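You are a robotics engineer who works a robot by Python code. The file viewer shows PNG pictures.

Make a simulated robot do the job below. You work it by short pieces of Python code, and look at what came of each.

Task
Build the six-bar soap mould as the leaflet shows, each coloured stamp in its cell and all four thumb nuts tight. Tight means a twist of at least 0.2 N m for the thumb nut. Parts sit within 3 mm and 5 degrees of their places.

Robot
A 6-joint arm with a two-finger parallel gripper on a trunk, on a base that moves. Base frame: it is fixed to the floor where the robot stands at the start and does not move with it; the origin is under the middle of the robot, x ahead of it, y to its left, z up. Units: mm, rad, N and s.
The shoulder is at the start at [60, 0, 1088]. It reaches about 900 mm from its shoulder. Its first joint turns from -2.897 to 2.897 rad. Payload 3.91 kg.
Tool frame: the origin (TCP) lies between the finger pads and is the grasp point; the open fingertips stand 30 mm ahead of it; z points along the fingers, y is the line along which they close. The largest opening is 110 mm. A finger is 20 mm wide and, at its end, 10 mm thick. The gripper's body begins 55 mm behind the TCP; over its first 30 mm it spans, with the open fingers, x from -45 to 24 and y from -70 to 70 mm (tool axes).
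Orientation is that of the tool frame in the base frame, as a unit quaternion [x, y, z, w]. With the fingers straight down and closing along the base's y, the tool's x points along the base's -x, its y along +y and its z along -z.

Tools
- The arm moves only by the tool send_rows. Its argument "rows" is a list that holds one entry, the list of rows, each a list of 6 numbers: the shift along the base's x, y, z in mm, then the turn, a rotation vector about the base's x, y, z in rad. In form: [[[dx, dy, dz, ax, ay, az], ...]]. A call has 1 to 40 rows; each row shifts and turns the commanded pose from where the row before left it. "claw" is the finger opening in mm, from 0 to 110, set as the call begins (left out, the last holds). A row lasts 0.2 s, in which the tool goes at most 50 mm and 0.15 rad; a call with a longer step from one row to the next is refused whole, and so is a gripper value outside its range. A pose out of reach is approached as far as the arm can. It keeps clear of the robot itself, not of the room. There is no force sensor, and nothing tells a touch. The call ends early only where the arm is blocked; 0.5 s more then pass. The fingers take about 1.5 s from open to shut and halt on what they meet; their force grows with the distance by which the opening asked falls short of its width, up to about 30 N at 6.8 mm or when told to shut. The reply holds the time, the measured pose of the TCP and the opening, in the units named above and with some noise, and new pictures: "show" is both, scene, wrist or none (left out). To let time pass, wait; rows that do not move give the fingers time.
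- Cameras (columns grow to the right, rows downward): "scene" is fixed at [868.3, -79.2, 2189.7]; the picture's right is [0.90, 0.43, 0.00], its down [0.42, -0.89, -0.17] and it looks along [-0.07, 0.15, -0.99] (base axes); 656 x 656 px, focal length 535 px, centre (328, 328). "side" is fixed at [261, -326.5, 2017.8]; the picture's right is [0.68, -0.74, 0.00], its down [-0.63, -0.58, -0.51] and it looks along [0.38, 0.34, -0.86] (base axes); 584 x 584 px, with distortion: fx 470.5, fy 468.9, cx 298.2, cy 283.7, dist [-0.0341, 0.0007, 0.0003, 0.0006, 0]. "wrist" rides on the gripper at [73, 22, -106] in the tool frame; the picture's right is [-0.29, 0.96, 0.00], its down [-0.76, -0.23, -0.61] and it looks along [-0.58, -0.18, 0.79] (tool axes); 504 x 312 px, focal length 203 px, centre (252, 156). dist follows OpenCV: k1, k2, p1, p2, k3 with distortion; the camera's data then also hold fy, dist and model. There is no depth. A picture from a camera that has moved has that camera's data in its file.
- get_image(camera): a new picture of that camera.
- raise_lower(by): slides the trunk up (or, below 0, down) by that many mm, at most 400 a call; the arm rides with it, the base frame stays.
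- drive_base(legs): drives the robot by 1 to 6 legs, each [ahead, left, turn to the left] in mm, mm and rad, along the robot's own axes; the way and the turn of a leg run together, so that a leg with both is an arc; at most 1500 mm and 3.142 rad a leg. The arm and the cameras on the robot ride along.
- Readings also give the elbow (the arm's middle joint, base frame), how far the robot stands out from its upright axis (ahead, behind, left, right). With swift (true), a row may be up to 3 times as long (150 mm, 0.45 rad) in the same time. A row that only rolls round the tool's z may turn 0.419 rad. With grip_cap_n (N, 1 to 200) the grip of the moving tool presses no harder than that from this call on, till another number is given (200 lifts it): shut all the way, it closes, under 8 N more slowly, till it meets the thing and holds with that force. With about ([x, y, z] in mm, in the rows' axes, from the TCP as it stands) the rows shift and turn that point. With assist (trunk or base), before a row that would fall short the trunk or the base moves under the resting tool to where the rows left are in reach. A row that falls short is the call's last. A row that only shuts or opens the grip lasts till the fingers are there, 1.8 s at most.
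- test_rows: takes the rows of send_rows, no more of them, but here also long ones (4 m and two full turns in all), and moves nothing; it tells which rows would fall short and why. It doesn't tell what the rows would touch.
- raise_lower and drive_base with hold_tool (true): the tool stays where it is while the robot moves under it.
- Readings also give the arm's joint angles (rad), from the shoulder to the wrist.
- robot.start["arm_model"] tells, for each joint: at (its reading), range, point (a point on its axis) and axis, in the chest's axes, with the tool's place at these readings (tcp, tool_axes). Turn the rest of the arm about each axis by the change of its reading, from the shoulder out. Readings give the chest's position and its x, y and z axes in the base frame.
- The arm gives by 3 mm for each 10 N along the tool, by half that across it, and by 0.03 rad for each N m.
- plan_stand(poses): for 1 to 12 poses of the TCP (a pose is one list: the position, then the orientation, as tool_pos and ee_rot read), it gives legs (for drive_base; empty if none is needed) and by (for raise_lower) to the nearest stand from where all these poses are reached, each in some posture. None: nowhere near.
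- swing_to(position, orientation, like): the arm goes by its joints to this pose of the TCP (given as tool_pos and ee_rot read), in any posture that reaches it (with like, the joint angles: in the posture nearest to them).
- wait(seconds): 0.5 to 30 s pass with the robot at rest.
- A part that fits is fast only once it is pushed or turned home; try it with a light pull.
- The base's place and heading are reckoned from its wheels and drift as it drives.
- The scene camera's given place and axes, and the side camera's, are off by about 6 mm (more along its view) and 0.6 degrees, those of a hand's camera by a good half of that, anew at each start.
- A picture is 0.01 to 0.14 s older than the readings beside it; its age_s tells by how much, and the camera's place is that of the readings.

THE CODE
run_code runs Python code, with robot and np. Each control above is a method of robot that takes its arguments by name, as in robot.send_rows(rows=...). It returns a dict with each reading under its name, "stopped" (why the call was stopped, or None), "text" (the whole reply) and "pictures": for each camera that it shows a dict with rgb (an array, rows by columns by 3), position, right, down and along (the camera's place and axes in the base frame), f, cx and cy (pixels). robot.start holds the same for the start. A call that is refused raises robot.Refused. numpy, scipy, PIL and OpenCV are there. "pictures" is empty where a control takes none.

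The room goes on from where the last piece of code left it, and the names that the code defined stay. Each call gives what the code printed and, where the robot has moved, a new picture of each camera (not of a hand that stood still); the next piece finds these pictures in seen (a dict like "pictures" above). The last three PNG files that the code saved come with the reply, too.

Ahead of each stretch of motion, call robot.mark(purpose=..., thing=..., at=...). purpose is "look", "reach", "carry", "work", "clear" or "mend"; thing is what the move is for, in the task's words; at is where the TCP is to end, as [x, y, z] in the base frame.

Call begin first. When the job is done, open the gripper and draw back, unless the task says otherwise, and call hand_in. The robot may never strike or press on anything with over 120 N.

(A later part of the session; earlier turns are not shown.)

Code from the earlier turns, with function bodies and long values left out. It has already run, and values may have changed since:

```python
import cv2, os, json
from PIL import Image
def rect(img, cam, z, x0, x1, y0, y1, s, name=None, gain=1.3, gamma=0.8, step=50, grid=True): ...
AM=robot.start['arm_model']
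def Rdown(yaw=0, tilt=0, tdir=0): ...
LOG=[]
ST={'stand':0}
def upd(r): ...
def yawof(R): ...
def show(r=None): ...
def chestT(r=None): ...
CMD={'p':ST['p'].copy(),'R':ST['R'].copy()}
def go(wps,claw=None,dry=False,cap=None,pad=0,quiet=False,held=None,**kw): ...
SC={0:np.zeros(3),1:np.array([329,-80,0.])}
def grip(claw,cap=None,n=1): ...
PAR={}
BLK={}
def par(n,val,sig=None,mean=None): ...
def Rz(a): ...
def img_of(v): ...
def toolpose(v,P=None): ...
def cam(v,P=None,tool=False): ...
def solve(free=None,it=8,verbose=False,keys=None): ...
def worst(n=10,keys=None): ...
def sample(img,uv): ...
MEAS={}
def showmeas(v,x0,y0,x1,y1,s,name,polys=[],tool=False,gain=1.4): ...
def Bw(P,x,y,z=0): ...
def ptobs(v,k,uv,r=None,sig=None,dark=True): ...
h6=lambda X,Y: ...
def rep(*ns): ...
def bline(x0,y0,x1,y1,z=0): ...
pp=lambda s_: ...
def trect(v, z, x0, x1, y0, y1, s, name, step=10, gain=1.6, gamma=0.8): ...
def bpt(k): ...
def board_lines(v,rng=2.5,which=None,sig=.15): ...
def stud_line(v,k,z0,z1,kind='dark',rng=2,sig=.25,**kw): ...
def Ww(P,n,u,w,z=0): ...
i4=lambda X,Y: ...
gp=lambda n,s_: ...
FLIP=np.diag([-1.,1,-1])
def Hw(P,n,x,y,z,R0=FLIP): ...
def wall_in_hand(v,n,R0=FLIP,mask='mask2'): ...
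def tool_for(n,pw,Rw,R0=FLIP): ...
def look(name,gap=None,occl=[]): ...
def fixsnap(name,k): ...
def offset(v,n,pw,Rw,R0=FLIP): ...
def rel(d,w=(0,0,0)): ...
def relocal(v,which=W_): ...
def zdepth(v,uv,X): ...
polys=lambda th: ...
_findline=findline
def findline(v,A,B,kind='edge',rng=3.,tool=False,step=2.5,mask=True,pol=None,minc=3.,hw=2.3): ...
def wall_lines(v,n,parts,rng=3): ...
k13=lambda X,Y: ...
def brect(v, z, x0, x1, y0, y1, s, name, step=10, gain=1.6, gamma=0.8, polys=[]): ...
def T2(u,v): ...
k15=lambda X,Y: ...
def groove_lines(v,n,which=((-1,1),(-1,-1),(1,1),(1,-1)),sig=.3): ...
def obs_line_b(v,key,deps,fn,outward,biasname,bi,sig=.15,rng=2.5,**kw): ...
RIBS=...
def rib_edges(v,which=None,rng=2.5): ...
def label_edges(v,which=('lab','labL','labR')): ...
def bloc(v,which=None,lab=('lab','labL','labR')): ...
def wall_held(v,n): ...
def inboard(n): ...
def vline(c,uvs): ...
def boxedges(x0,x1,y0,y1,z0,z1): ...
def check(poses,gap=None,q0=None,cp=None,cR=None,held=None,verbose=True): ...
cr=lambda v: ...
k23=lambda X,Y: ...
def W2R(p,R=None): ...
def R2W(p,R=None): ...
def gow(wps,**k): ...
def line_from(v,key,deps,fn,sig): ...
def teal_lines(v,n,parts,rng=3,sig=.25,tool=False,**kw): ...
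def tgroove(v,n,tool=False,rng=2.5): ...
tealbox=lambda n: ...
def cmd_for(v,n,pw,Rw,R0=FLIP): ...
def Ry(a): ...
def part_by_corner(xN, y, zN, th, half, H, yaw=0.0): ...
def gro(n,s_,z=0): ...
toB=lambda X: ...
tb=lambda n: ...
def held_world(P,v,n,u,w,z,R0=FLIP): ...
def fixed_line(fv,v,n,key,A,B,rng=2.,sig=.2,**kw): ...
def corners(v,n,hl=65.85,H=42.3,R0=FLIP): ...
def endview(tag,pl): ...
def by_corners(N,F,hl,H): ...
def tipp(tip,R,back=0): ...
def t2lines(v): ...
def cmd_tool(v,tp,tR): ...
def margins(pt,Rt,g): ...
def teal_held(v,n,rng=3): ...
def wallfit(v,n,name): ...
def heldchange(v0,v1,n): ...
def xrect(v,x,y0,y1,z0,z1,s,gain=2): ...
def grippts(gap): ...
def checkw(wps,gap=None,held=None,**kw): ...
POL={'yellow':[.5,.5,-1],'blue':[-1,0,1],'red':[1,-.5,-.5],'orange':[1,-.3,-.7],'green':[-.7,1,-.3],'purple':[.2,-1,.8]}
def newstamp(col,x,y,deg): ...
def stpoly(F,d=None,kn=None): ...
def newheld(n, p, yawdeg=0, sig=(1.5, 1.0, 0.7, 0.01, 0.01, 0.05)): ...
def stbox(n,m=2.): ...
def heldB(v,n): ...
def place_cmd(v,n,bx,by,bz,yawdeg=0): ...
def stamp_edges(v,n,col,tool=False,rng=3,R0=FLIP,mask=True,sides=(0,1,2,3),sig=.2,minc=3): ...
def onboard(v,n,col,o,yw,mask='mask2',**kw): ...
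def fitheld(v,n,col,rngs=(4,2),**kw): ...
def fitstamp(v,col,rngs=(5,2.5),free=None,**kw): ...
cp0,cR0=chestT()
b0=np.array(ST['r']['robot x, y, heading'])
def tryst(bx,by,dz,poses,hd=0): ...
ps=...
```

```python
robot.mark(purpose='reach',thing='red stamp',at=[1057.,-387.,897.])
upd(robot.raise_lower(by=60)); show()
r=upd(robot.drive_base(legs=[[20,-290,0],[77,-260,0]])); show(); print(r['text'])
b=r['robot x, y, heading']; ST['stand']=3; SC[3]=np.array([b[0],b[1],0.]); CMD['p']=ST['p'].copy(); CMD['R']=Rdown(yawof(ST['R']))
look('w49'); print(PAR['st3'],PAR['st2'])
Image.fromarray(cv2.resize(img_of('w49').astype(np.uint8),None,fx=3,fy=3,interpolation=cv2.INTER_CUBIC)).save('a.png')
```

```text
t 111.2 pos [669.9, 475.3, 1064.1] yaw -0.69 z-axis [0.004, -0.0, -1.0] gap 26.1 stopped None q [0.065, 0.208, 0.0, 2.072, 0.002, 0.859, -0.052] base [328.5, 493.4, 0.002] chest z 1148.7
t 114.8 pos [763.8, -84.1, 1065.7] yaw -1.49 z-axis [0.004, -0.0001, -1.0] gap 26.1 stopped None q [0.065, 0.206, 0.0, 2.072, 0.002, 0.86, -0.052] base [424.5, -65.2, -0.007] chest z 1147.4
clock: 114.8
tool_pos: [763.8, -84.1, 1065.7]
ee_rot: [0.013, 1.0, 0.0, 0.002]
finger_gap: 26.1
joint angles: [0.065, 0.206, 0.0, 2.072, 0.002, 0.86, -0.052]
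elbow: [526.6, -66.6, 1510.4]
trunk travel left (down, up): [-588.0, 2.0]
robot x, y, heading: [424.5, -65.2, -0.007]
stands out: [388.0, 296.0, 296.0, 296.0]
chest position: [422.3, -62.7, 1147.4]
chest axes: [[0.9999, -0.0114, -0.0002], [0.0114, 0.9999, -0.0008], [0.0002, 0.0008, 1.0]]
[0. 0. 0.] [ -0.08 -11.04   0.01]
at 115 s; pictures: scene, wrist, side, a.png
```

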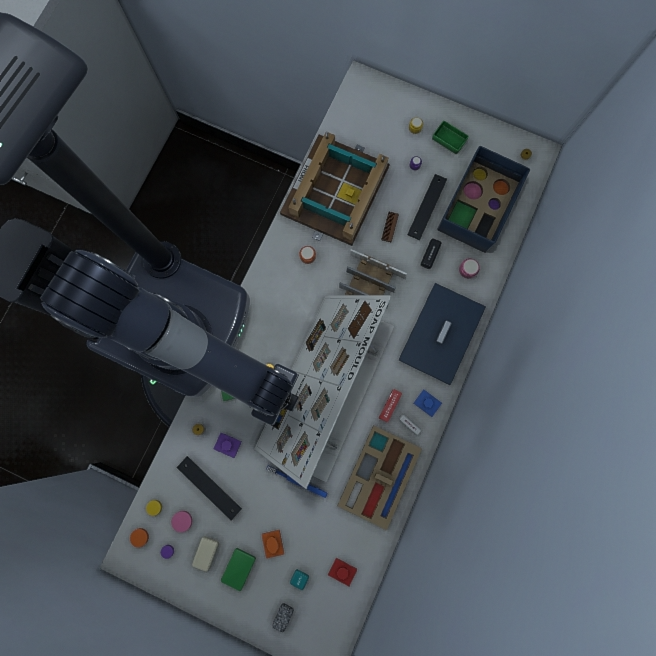

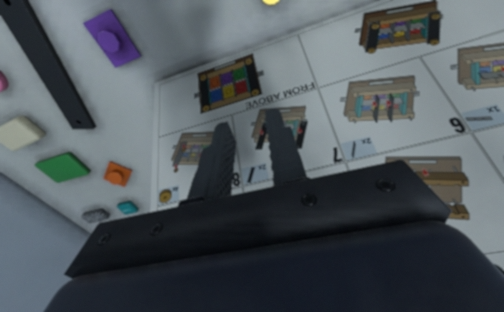

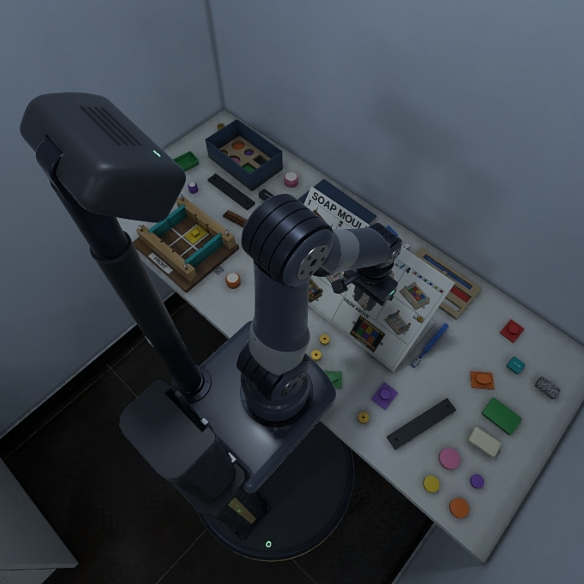

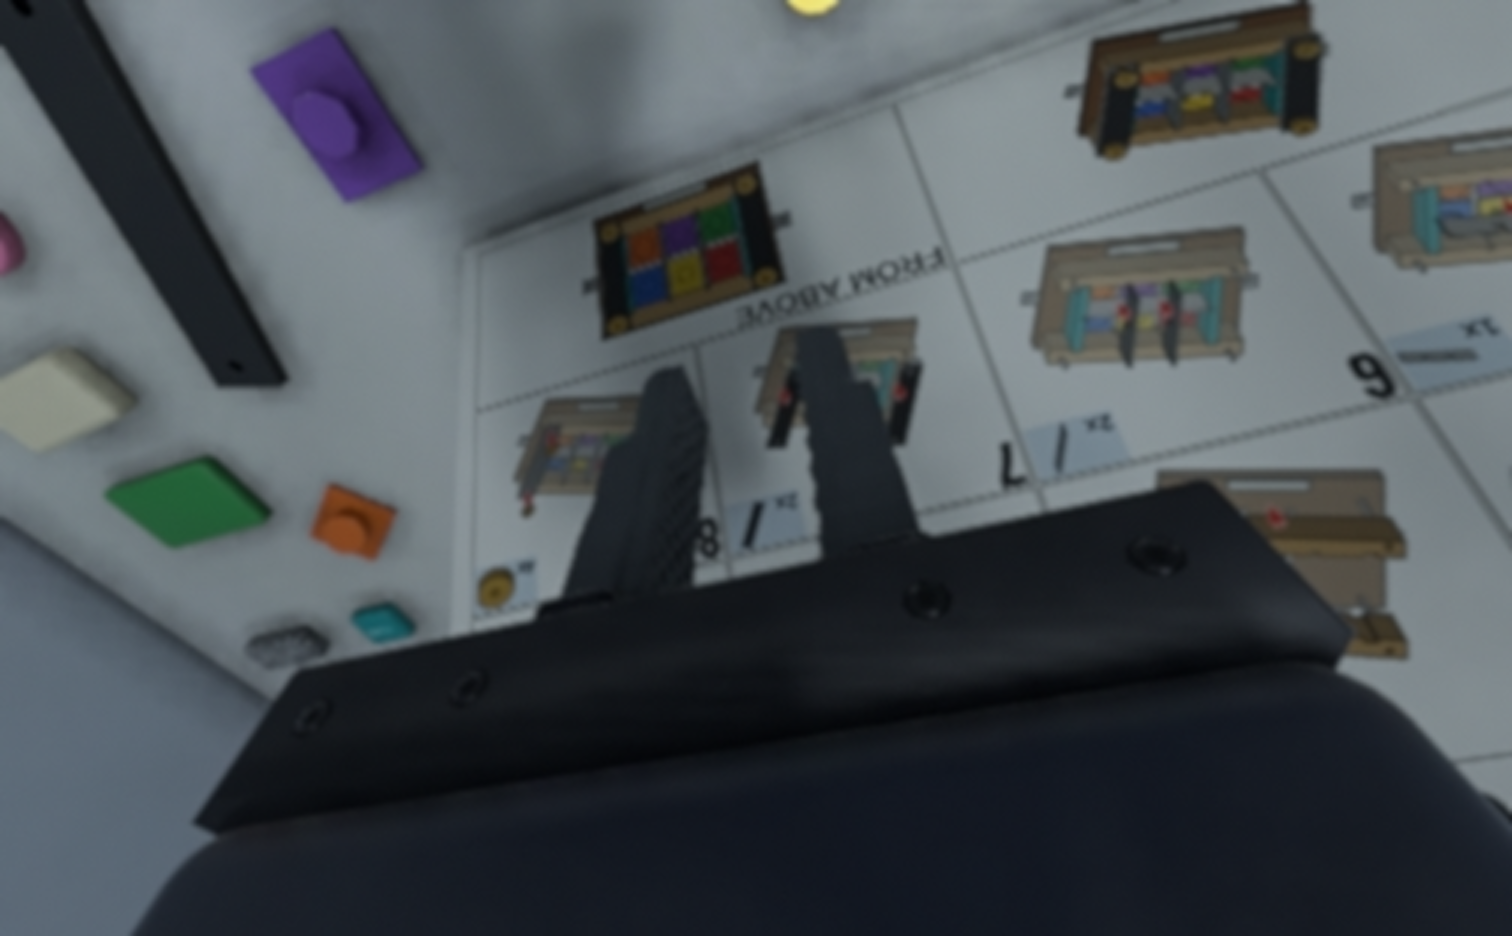

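```python
for r_ in (9,4,2):
    o=[stamp_edges('w49',c,c,rng=r_) for c in('purple','orange')]; solve(free=['st3','b_w49purple','b_w49orange']); print(o,PAR['st3'])
rep('st3'); worst(8,lambda k:k[0]=='w49')
showmeas('w49',0,0,200,230,4,'a.png',sum([stpoly(lambda u,w,z,c=c:Ww(PAR,c,u,w,z)) for c in('purple','orange')],[]))
print(cam('w49').proj(PAR['p_b1h2']),PAR['p_b1h2'])
# teal inner faces from w48
def tealface(v,s_,x0=-55,x1=55):
    out=[]
    for (a,b) in((x0,-6),(6,x1)):
        uv=_findline(v,Bw(PAR,a,s_*74,42.3),Bw(PAR,b,s_*74,42.3),'edge',3); c=cam(v); r=c.ray(uv); P_=c.p+r*((PAR['board'][2]+42.3-c.p[2])/r[:,2])[:,None]; Q=np.array([toB(q) for q in P_]); out.append(np.round(np.median(Q[:,1]),2) if len(Q) else None)
    return out
print(tealface('w48',1),tealface('w48',-1),PAR['tdim'])
rect(img_of('w49'),cam('w49'),872.6,640,720,-285,-200,10,'b.png',step=10)
```

```text
[[15, 17, 33, 32], [13, 13, 10, 10]] [ 0.65 -1.66  0.01]
[[15, 17, 33, 32], [13, 14, 10, 10]] [ 0.65 -1.63  0.01]
[[15, 17, 33, 32], [13, 14, 10, 10]] [ 0.65 -1.63  0.01]
st3 [0.6462, -1.6261, 0.012] sd [0.166, 0.25, 0.001]
[(('w49', 'orangee0'), np.float64(1.3), np.float64(0.6)), (('w49', 'orangee3'), np.float64(0.3), np.float64(-0.3)), (('w49', 'orangee2'), np.float64(0.3), np.float64(0.3)), (('w49', 'purplee1'), np.float64(0.2), np.float64(-0.1)), (('w49', 'purplee0'), np.float64(0.2), np.float64(0.1)), (('w49', 'purplee3'), np.float64(0.2), np.float64(-0.1)), (('w49', 'purplee2'), np.float64(0.2), np.float64(0.0)), (('w49', 'orangee1'), np.float64(0.1), np.float64(-0.0))]
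[ 78.77 122.15] [ 761.51 -372.89  868.33]
[np.float64(72.31), np.float64(72.53)] [np.float64(-73.42), np.float64(-73.28)] [65.85  5.69 42.3   3.38]
at 115 s; pictures: a.png, b.png
```

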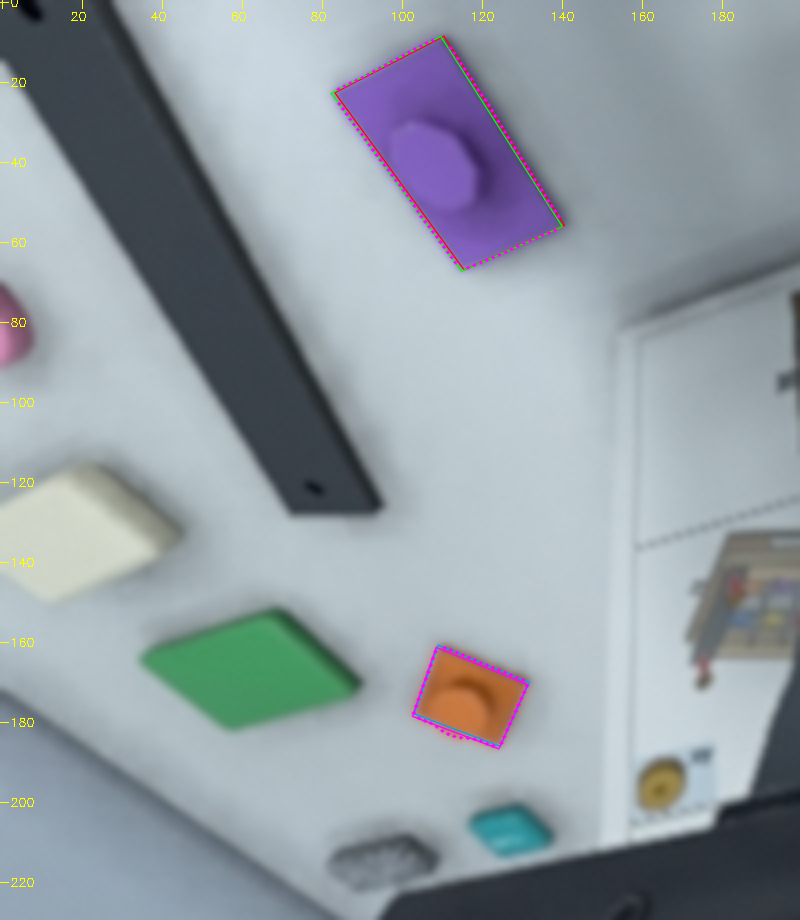

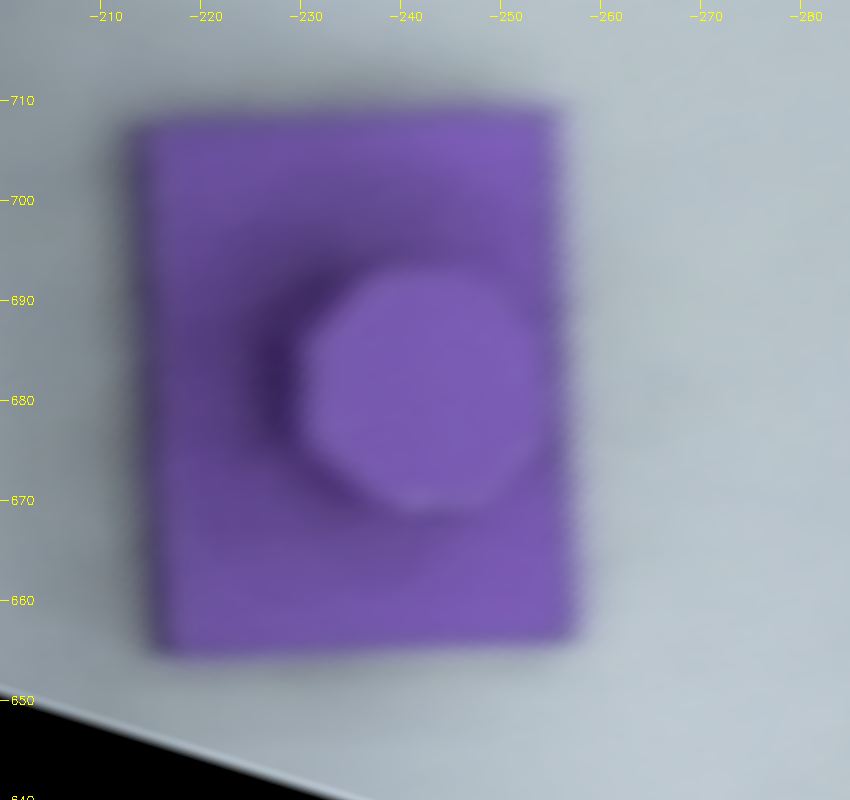

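```python
c=PAR['red']; yw=np.degrees(c[3])+57; f=np.array([np.cos(np.radians(yw)),np.sin(np.radians(yw)),0]); g=c[:3]-6*f; g[2]=897
wps=[([790,-300,1065],Rdown(12)),([g[0]-40,g[1]+5,1010],Rdown(yw-5)),([g[0],g[1],950],Rdown(yw))]
m,qs=checkw(wps,gap=38,blend=70); print(np.round(m[:,1:3].T))
```

```text
n 17 ikerr 0.0 arm-leaf 72 grip-leaf 50 back 31 left 853 zmin 919.3 
 q min [ 0.11  0.21  0.    0.54  0.    0.87 -1.48] 
 q max [ 0.62  1.3   0.    2.06  0.    1.3  -0.11] end [ 0.52  1.3   0.    0.54  0.    1.3  -1.48]
[[ 95.  93.  90.  87.  85.  85.  82.  78.  81.  96. 118. 133. 119. 102.  88.  79.  72.]
 [ 61.  59.  56.  52.  52.  50.  60.  56.  61.  78. 101. 121. 145. 160. 170. 176. 181.]]
at 115 s; pictures: none, as the robot has not moved
```

```python
robot.mark(purpose='reach',thing='red stamp',at=[float(x) for x in W2R(g)])
gow(wps,claw=38,blend=70)
look('w50')
def newstamp(v,col,n=None,rngs=(6,2.5)):
    n=n or col+'P'; par(n,PAR[col],[5,5,.01,.1])
    for r_ in rngs: o=stamp_edges(v,n,col,rng=r_); solve(free=[n,'b_'+v+n])
    print(n,o,PAR[n][:3],'deg %.2f'%np.degrees(PAR[n][3]),'bias %.2f'%PAR['b_'+v+n][0],'shift',PAR[n][:2]-PAR[col][:2]); return n
def srect(v,n,z,name,s=11):
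    b=PAR[n]; c=cam(v); xs=40-(np.arange(80*s)+.5)/s; ys=35-(np.arange(70*s)+.5)/s; Y,X=np.meshgrid(ys,xs)
    uv=c.proj(np.stack([X,Y,np.full_like(X,z)],-1)@Rz(b[3]).T+b[:3]).astype(np.float32)-.5
    im=cv2.remap(img_of(v).astype(np.float32),uv[...,0],uv[...,1],cv2.INTER_CUBIC); im=(255*np.clip(im*1.7/255,0,1)**.8).astype(np.uint8).copy()
    for y in range(-30,31,5): u=int((35-y)*s); cv2.line(im,(u,0),(u,8),(255,255,0),1); cv2.putText(im,str(y),(u-8,20),0,.4,(255,255,0),1)
    for x in range(-35,36,5): w=int((40-x)*s); cv2.line(im,(0,w),(8,w),(255,255,0),1); cv2.putText(im,str(x),(10,w+4),0,.4,(255,255,0),1)
    cv2.drawMarker(im,(35*s,40*s),(255,255,0),cv2.MARKER_CROSS,15,1); Image.fromarray(im).save(name)
n=newstamp('w50','red'); srect('w50',n,11.7,'a.png')
```

```text
t 119.4 pos [1050.0, -398.6, 949.8] yaw 54.41 z-axis [0.0, 0.0, -1.0] gap 38.3 stopped None q [0.522, 1.297, 0.0, 0.55, 0.0, 1.293, -1.484] base [424.4, -65.2, -0.007] chest z 1147.8
  err [ 0.53 -1.   -0.2 ] [0.0, 0.0, -0.0007]
redP [22, 25, 17, 34] [1056.4  -386.24  861.1 ] deg -1.86 bias 0.07 shift [-1.09  0.52]
at 119 s; pictures: scene, wrist, side, a.png
```

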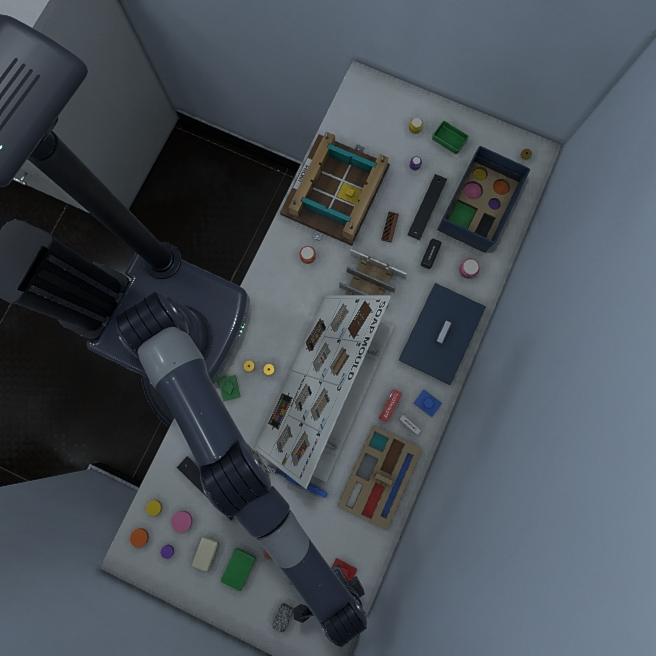

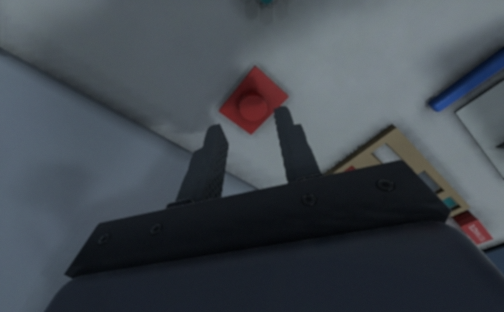

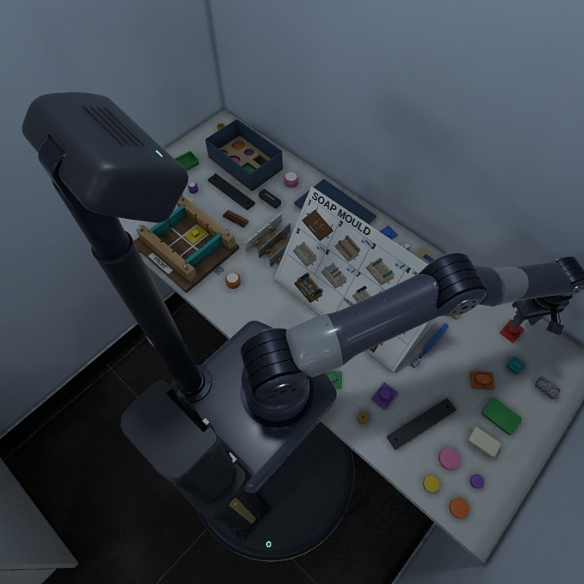

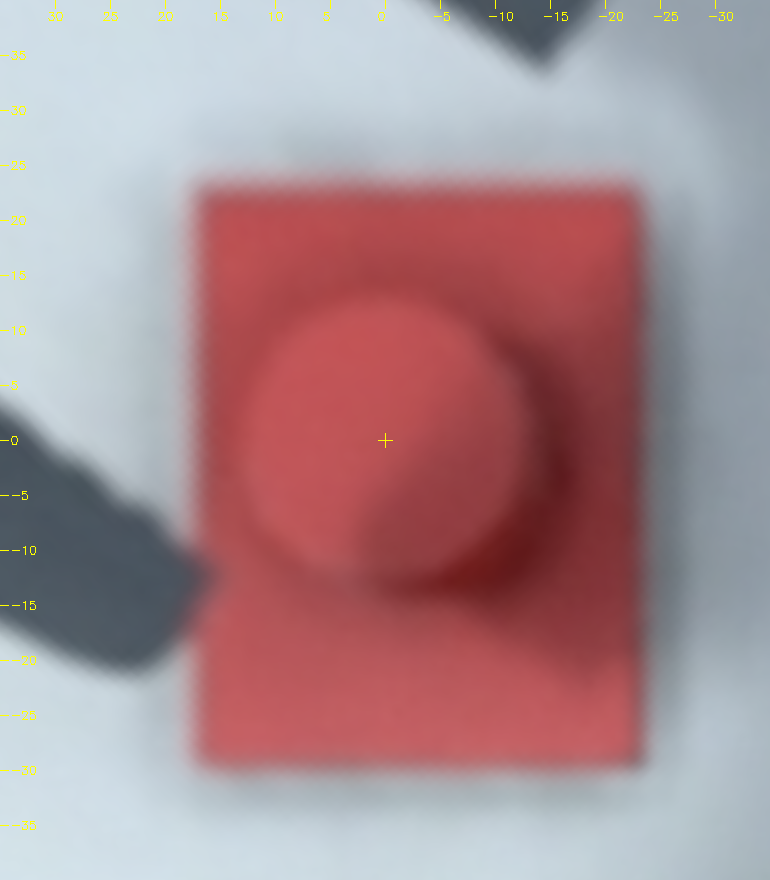

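```python
def pickstamp(v,n,dyaw,s,claw,z=896.5,tilt=0,cap=25,close=True):
    c=PAR[n]; yw=np.degrees(c[3])+dyaw; f=np.array([np.cos(np.radians(yw)),np.sin(np.radians(yw)),0]); g=c[:3]-s*f; g[2]=z
    p,R=cmd_tool(v,g,Rdown(yw)); print('cmd',p,yawof(R)); p[2]=z+np.clip((p[2]-z)*.5,-.6,.6); R=Rdown(yawof(R))
    go([(p+[0,0,18],R),(p,R)],claw=claw,v=30,blend=10)
    if close: grip(0,cap=cap)
pickstamp('w50','redP',57,6,36)
look('w51'); newheld('hr',[-6,0,35.5],-57,sig=(2,1,.5,.01,.01,.06)); fitheld('w51','hr','red')
showmeas('w51',170,40,330,180,6,'a.png',stpoly(lambda u,w,z:Hw(PAR,'hr',u,w,z)),tool=True)
```

```text
cmd [1048.29 -396.92  897.99] 54.38994057550349
t 120.7 pos [1049.1, -397.5, 894.5] yaw 54.41 z-axis [-0.0018, -0.0009, -1.0] gap 36.5 stopped None q [0.522, 1.379, 0.0, 0.548, 0.0, 1.215, -1.484] base [424.4, -65.2, -0.007] chest z 1147.8
  err [ 0.81 -0.58 -2.6 ] [-0.0009, 0.0018, 0.0004]
t 121.6 pos [1049.2, -397.7, 894.8] yaw 54.36 z-axis [0.0017, 0.0054, -1.0] gap 25.0 stopped None q [0.524, 1.377, 0.0, 0.55, 0.007, 1.213, -1.487] base [424.4, -65.2, -0.007] chest z 1147.8
held [5, 27, 10, 23] [-5.65  0.03 35.42] [ 0.08 -0.14 56.88] bias 0.31
at 122 s; pictures: scene, wrist, side, a.png
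```

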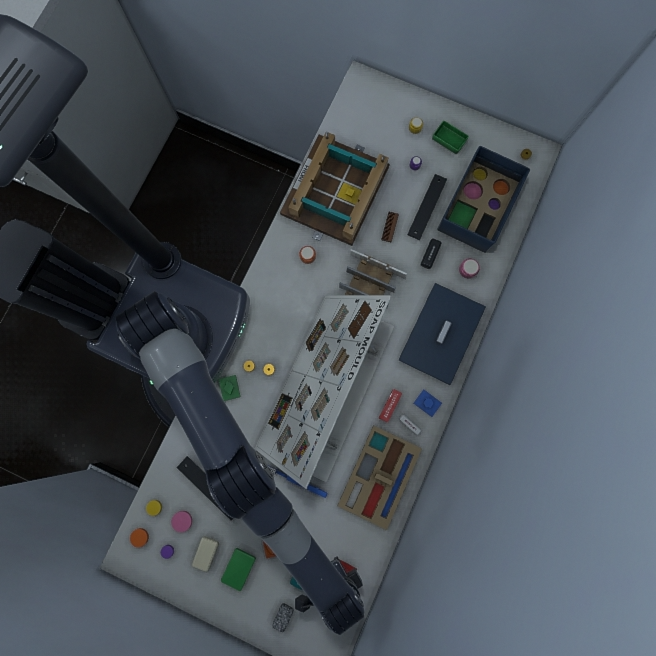

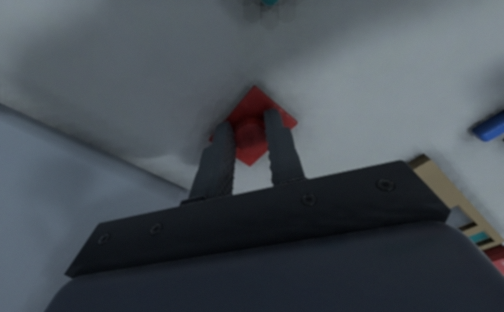

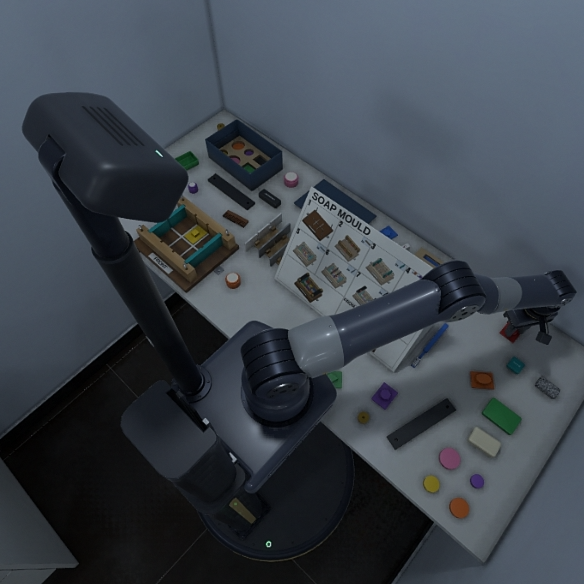

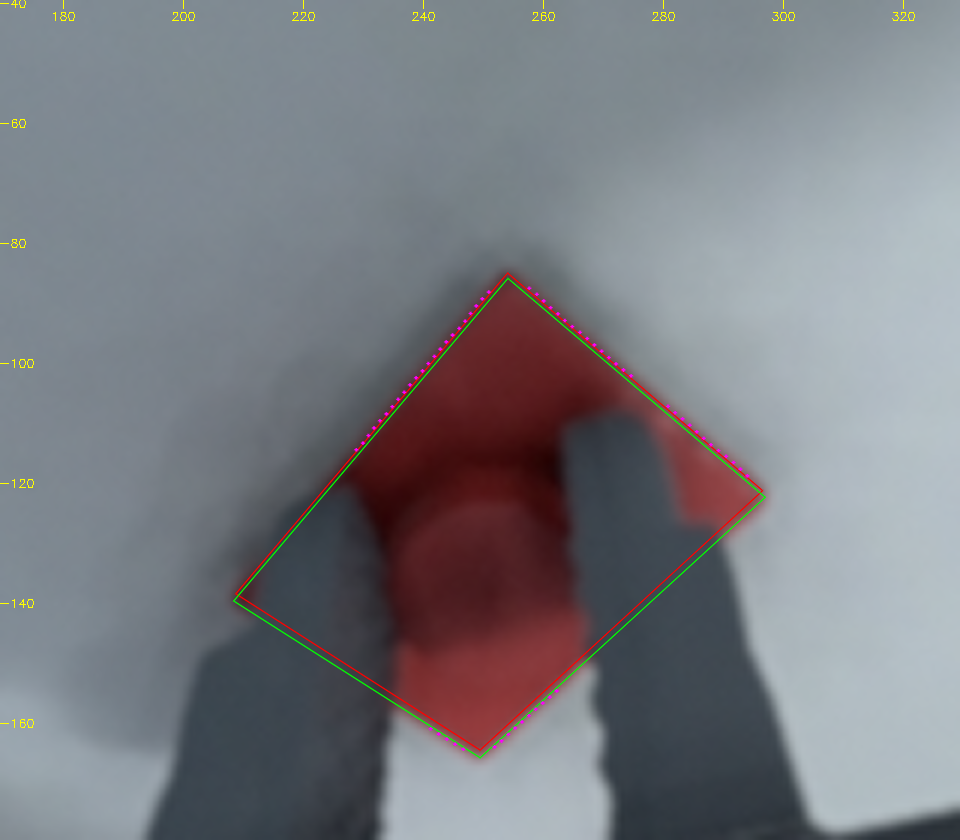

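```python
def stamp_tool(n,bx,by,bz,flip=False):
    tp,tR=tool_for(n,Bw(PAR,bx,by,bz),Rz(PAR['board'][3]+(np.pi if flip else 0))); return tp,tR
tp,tR=stamp_tool('hr',32.1,50.8,0); print(tp,yawof(tR)); yw=yawof(tR)
hp,_=stamp_tool('hr',28,46,54)
pw,Rw=R2W(CMD['p'],CMD['R'])
wps=[(pw+[-5,0,80],Rw),([790,-320,1060],Rdown(yw)),([755,-60,1070],Rdown(yw)),([705,400,1020],Rdown(yw)),(hp+[0,-5,40],Rdown(yw)),(hp,Rdown(yw))]
m,qs=checkw(wps,gap=26,blend=80,held=stbox('hr'),v=45); 
if m[:,1:3].min()>30:
    robot.mark(purpose='carry',thing='red stamp',at=[float(x) for x in W2R(tp)])
    gow(wps,blend=80,v=45); look('w52',occl=[stbox('hr')])
    showmeas('w52',0,0,504,312,3,'a.png',[[Bw(PAR,-60,s_*25.5),Bw(PAR,60,s_*25.5)] for s_ in(1,-1)]+[[Bw(PAR,0,-73),Bw(PAR,0,73)]])
```

```text
[679.1  514.39 914.52] 57.39744870302308
n 31 ikerr 0.0 arm-leaf 55 grip-leaf 28 back 33 left 284 zmin 874.5 
 q min [-1.25  0.17  0.    0.57 -0.    0.83 -1.65] 
 q max [0.65 1.34 0.   2.1  0.   1.26 0.25] end [-1.25  1.1   0.    0.89 -0.    1.15  0.25]
at 122 s; pictures: none, as the robot has not moved
```

```python
wps=[(pw+[-5,0,80],Rw),([770,-335,1075],Rdown(yw)),([745,-60,1085],Rdown(yw)),([705,400,1020],Rdown(yw)),(hp+[0,-5,40],Rdown(yw)),(hp,Rdown(yw))]
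m,qs=checkw(wps,gap=26,blend=80,held=stbox('hr'),v=45); 
if m[:,1:3].min()>35:
    robot.mark(purpose='carry',thing='red stamp',at=[float(x) for x in W2R(tp)])
    gow(wps,blend=80,v=45); look('w52',occl=[stbox('hr')])
    showmeas('w52',0,0,504,312,3,'a.png',[[Bw(PAR,-60,s_*25.5),Bw(PAR,60,s_*25.5)] for s_ in(1,-1)]+[[Bw(PAR,0,-73),Bw(PAR,0,73)]])
```

```text
n 31 ikerr 0.0 arm-leaf 55 grip-leaf 53 back 33 left 284 zmin 874.5 
 q min [-1.25  0.11  0.    0.57 -0.    0.86 -1.7 ] 
 q max [0.7  1.34 0.   2.11 0.   1.26 0.25] end [-1.25  1.1   0.    0.89 -0.    1.15  0.25]
t 128.8 pos [682.5, 508.3, 966.9] yaw 56.72 z-axis [0.0043, 0.0046, -1.0] gap 24.9 stopped None q [-1.246, 1.094, 0.0, 0.909, 0.0, 1.131, 0.244] base [424.4, -65.2, -0.007] chest z 1147.4
  err [ 1.19  0.16 -1.62] [0.0046, -0.0043, 0.0002]
at 129 s; pictures: scene, wrist, side, a.png
```

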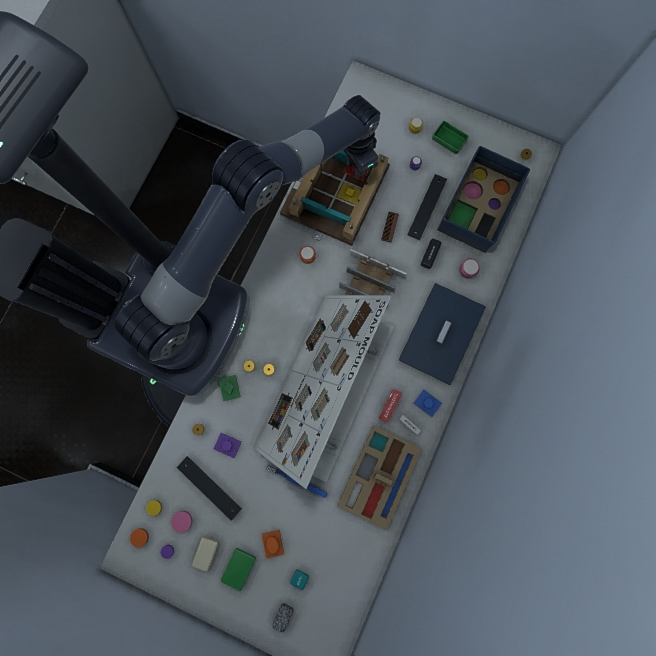

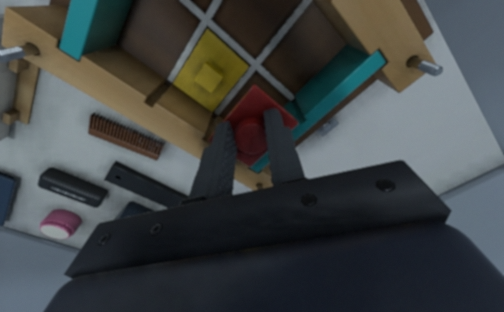

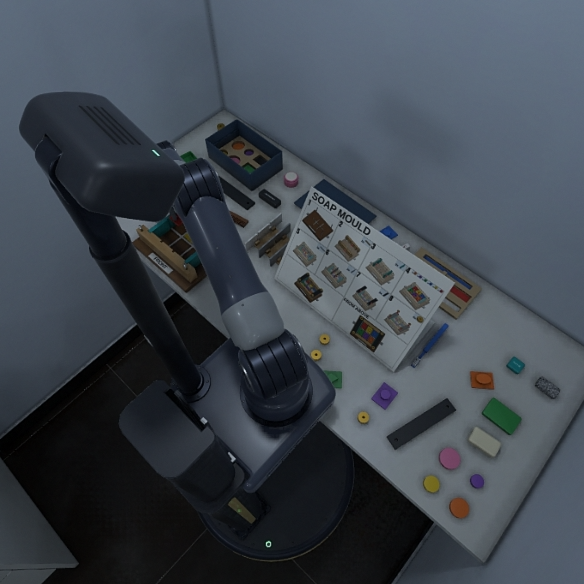

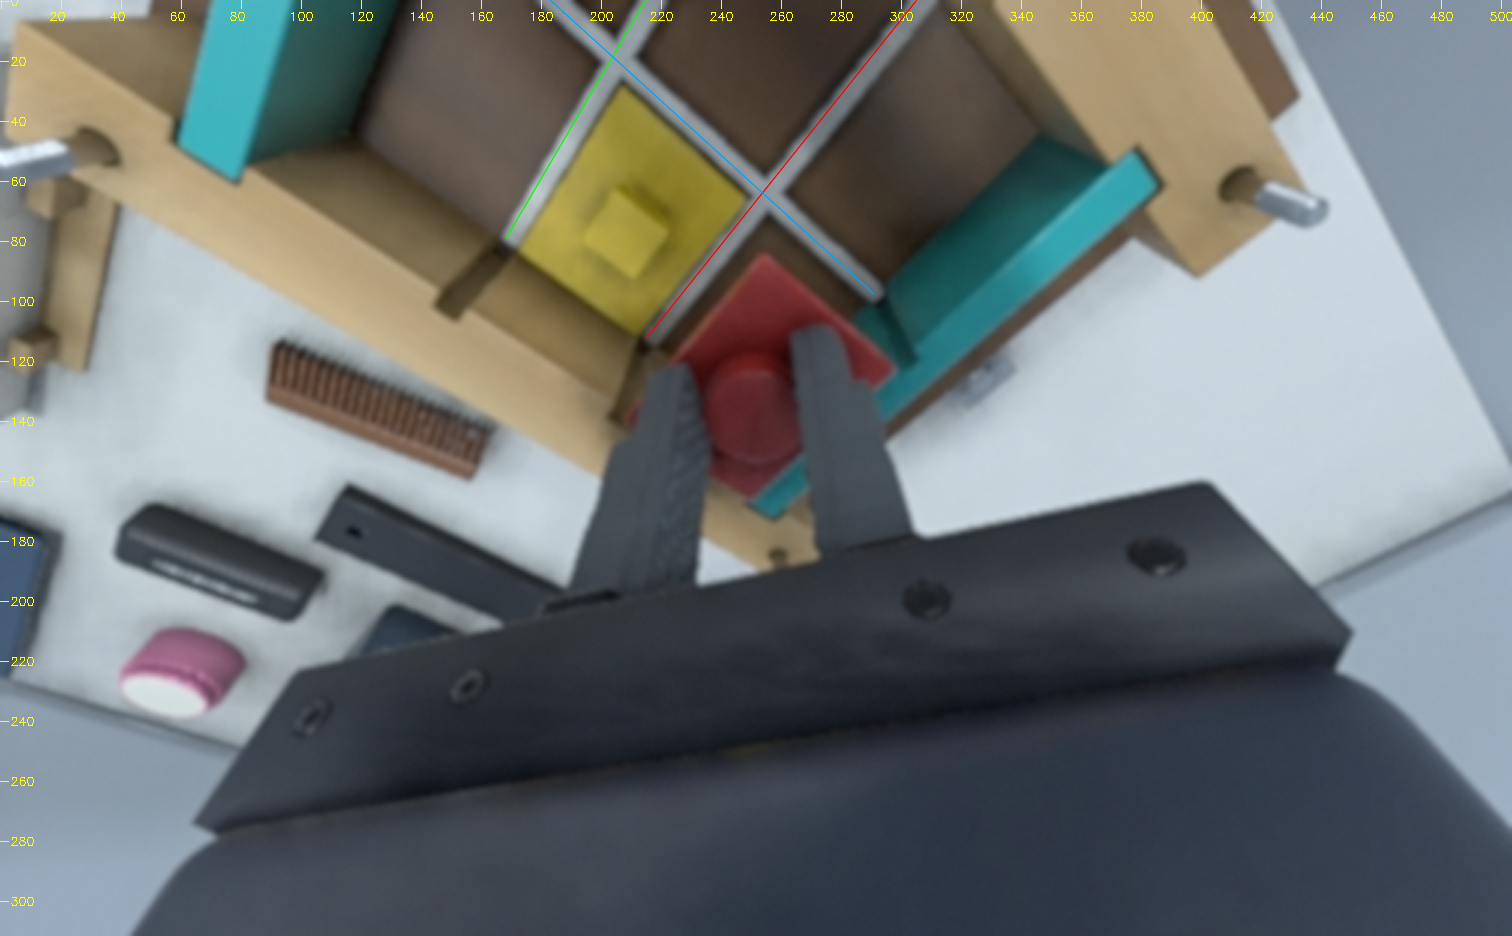

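```python
def rib_edges(v,which=None,rng=2.5):
    cb=Rz(-PAR['board'][3])@(cam(v).p-PAR['board'][:3]); n=0; c=cam(v)
    for k,(ax,c0,a0,a1) in RIBS.items():
        if which and k not in which: continue
        BLK.pop((v,k),None); MEAS.pop((v,k),None)
        for s_ in(1,-1):
            near=(cb[1-ax]-c0*25.5)*s_>3
            def fn(P,ax=ax,c0=c0,a0=a0,a1=a1,s_=s_,near=near):
                o=c0*P['bdim'][0]+s_*P['rib'][0]; z=0 if near else P['rib'][1]
                return (Bw(P,a0,o,z),Bw(P,a1,o,z)) if ax==0 else (Bw(P,o,a0,z),Bw(P,o,a1,z))
            out=Rz(PAR['board'][3])@(np.array([0,s_,0.]) if ax==0 else np.array([s_,0,0.]))
            A,B=fn(PAR); U=c.proj(np.array([A,B,(A+B)/2,(A+B)/2-out])); d=U[1]-U[0]; sg=np.sign(np.array([-d[1],d[0]])@(U[3]-U[2]))
            n+=obs_line_b(v,k+'%+d'%s_,['board','bdim','rib'],fn,out,'rib',2,rng=rng,minc=7,pol=sg*np.array([.2,.35,.45]))
    return n
def bloc2(v,which=None,st=False,rngs=(4,2)):
    fr=['dv_'+v]+(['st%d'%ST['stand']] if st else [])
    for r_ in rngs: n=rib_edges(v,which,r_); solve(free=fr)
    print('ribs',n,np.round(PAR['dv_'+v],4)); worst(4,lambda k:k[0]==v)
bloc2('w52',st=True); rep('st3'); fitheld('w52','hr','red'); print(heldB('w52','hr'))
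print(tealface('w52',1,-55,10), tealface('w52',-1,30,55) if 0 else '')
def fingB(v,gap,dp=np.zeros(3),tl=None):
    pt,Rt=toolpose(v) if tl is None else tl; out=[]
    for s_ in(1,-1):
        Q=np.array([toB(pt+dp+Rt@np.array([a,s_*(gap/2+t),z])) for a in(10,-10) for t,z in((10,28),(14.5,3),(14.5,-10))]); out.append(Q)
    Q=np.vstack(out); return np.round([Q[:,0].min(),Q[:,0].max(),Q[:,1].min(),Q[:,1].max()],1)
print(fingB('w52',26))
showmeas('w52',130,0,400,200,4,'a.png',stpoly(lambda u,w,z:held_world(PAR,'w52','hr',u,w,z))+[[Bw(PAR,-60,72.5,42.3),Bw(PAR,61.3,72.5,42.3),Bw(PAR,61.3,-60,42.3)]])
```

```text
ribs 216 [ 0.69 -1.36 -0.56 -0.    0.    0.  ]
[(('w52', 'cx3+1'), np.float64(2.6), np.float64(-2.6)), (('w52', 'cx4+1'), np.float64(1.5), np.float64(1.4)), (('w52', 'cx2-1'), np.float64(1.3), np.float64(-1.1)), (('w52', 'cy1+1'), np.float64(1.3), np.float64(1.3))]
st3 [0.6699, -1.6079, 0.012] sd [0.092, 0.167, 0.0]
held [5, 27, 10, 23] [-5.53  0.16 35.46] [-0.27  0.08 56.66] bias 1.06
(array([29.36, 45.44, 51.76]), np.float64(0.3006807582404954), np.float64(-0.16276153024079634), np.float64(0.29973849761199195))
[np.float64(72.42), None] 
[-2.  55.  17.3 64. ]
at 129 s; pictures: a.png
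```

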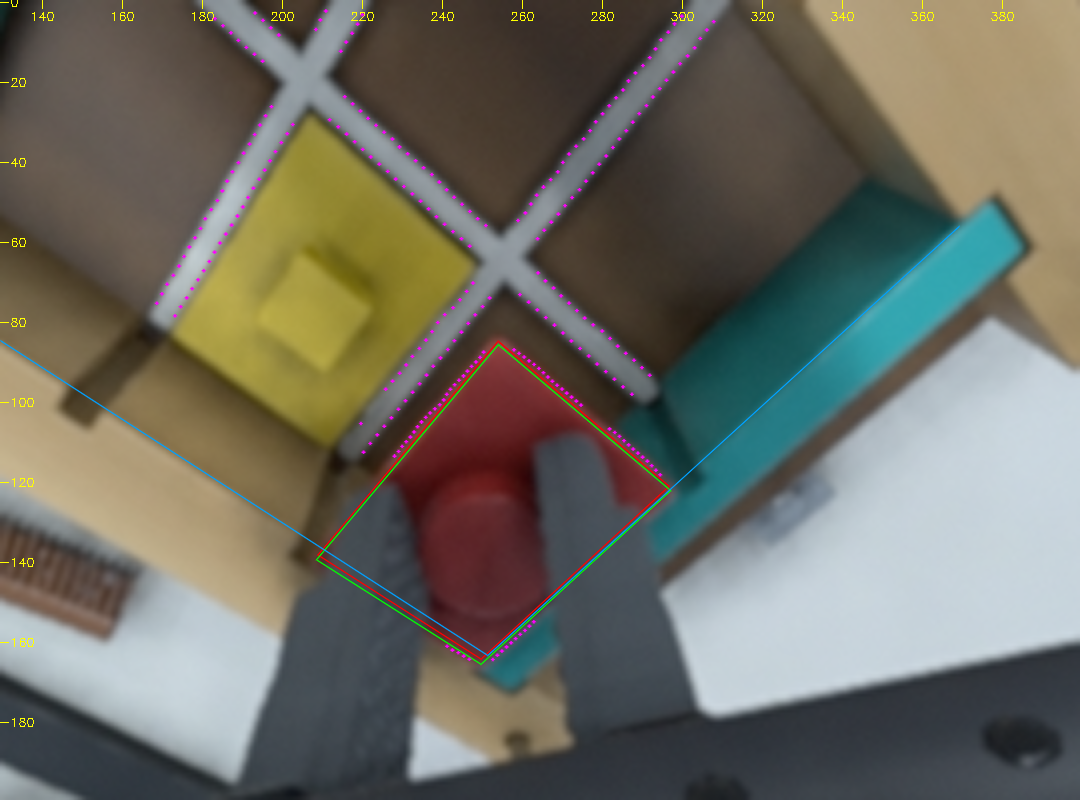

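```python
p,R=place_cmd('w52','hr',30.0,48.0,3.5); print(p-CMD['p'])
go([(p+[0,0,30],R),(p,R)],v=22,blend=10)
look('w53',occl=[stbox('hr')]); bloc2('w53'); fitheld('w53','hr','red'); print(heldB('w53','hr')); print(fingB('w53',26)); print(tealface('w53',1,-55,10))
showmeas('w53',130,0,400,200,4,'a.png',stpoly(lambda u,w,z:held_world(PAR,'w53','hr',u,w,z))+[[Bw(PAR,-60,72.5,0),Bw(PAR,61.3,72.5,0),Bw(PAR,61.3,-60,0)]])
```

```text
[  0.62   2.57 -48.26]
t 130.1 pos [680.9, 510.0, 917.5] yaw 56.72 z-axis [0.0043, 0.0046, -1.0] gap 24.9 stopped None q [-1.25, 1.182, 0.0, 0.895, -0.002, 1.058, 0.248] base [424.4, -65.2, -0.007] chest z 1147.4
  err [-1.03 -0.71 -2.75] [0.0046, -0.0043, 0.0054]
ribs 199 [ 0.39 -1.57  0.07  0.   -0.    0.  ]
[(('w53', 'cx2-1'), np.float64(2.0), np.float64(1.7)), (('w53', 'cx3+1'), np.float64(2.0), np.float64(-2.0)), (('w53', 'cy1+1'), np.float64(1.9), np.float64(1.9)), (('w53', 'cx3-1'), np.float64(1.2), np.float64(1.1))]
held [0, 27, 0, 23] [-5.52  0.16 35.45] [-0.26  0.09 56.66] bias 0.32
(array([27.75, 48.33,  4.25]), np.float64(0.49123258244582196), np.float64(0.0582984349205828), np.float64(0.36228517444923114))
[-3.8 53.3 20.1 66.8]
[np.float64(72.98), None]
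at 130 s; pictures: scene, wrist, side, a.png
```

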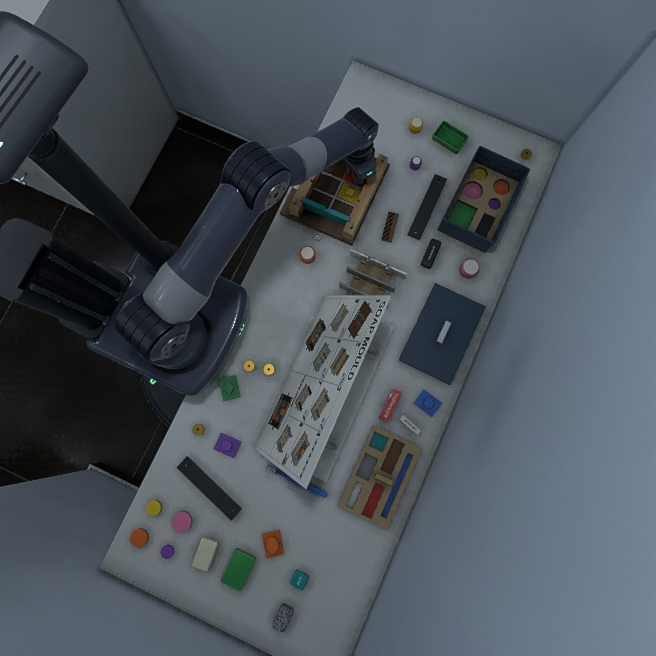

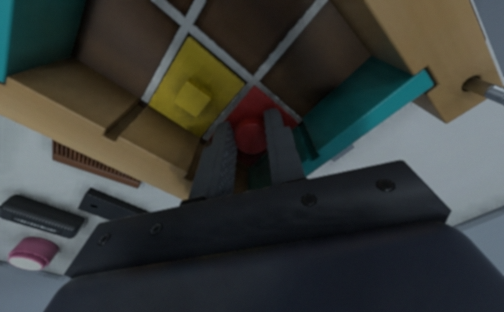

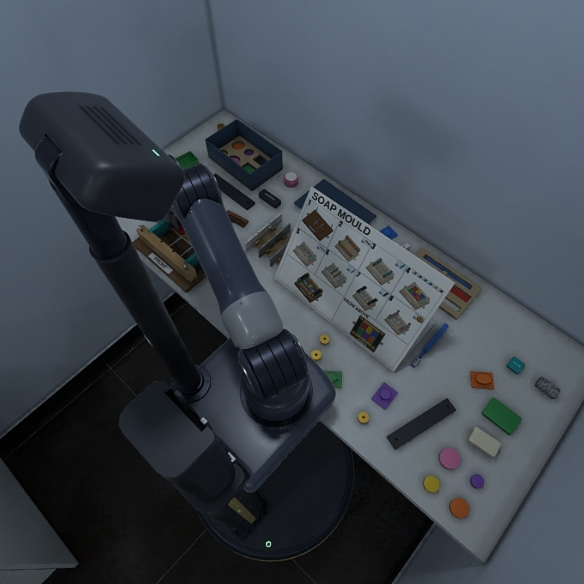

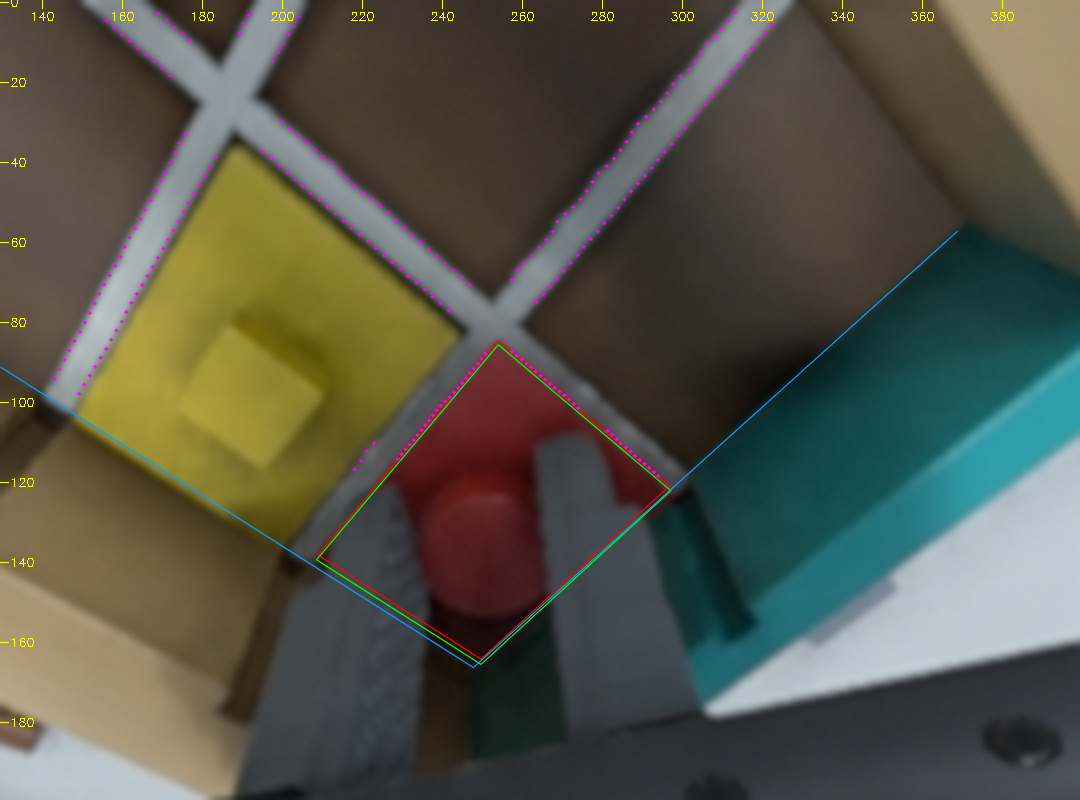

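```python
p,R=place_cmd('w53','hr',32.1,50.7,-0.4); print(p-CMD['p'])
go([(p+[0,0,2.5],R),(p,R)],v=3,blend=1)
look('w54',occl=[stbox('hr')]); bloc2('w54'); fitheld('w54','hr','red'); print(heldB('w54','hr')); print(fingB('w54',26))
brect('w54',0,-15,70,5,85,11,'a.png',step=5,gain=2.2)
```

```text
[ 4.32  2.39 -4.65]
t 131.2 pos [685.5, 513.5, 914.2] yaw 56.31 z-axis [0.0008, 0.0027, -1.0] gap 24.9 stopped None q [-1.243, 1.199, 0.0, 0.871, -0.002, 1.065, 0.25] base [424.4, -65.2, -0.007] chest z 1147.4
  err [-0.75  0.41 -1.4 ] [0.0027, -0.0008, 0.0068]
ribs 216 [ 1.42 -0.93  0.18  0.   -0.   -0.  ]
[(('w54', 'cy1+1'), np.float64(1.5), np.float64(1.5)), (('w54', 'cx4+1'), np.float64(1.0), np.float64(0.9)), (('w54', 'cx2-1'), np.float64(1.0), np.float64(0.3)), (('w54', 'cx4-1'), np.float64(0.8), np.float64(-0.8))]
held [0, 27, 0, 23] [-5.52  0.26 35.43] [ 0.08  0.05 56.74] bias 0.81
(array([33.67, 50.46, -1.05]), np.float64(-0.4303492122107218), np.float64(0.22715660660799625), np.float64(0.13469847237114024))
[ 2.2 59.1 22.  69.2]
at 131 s; pictures: scene, wrist, side, a.png
```

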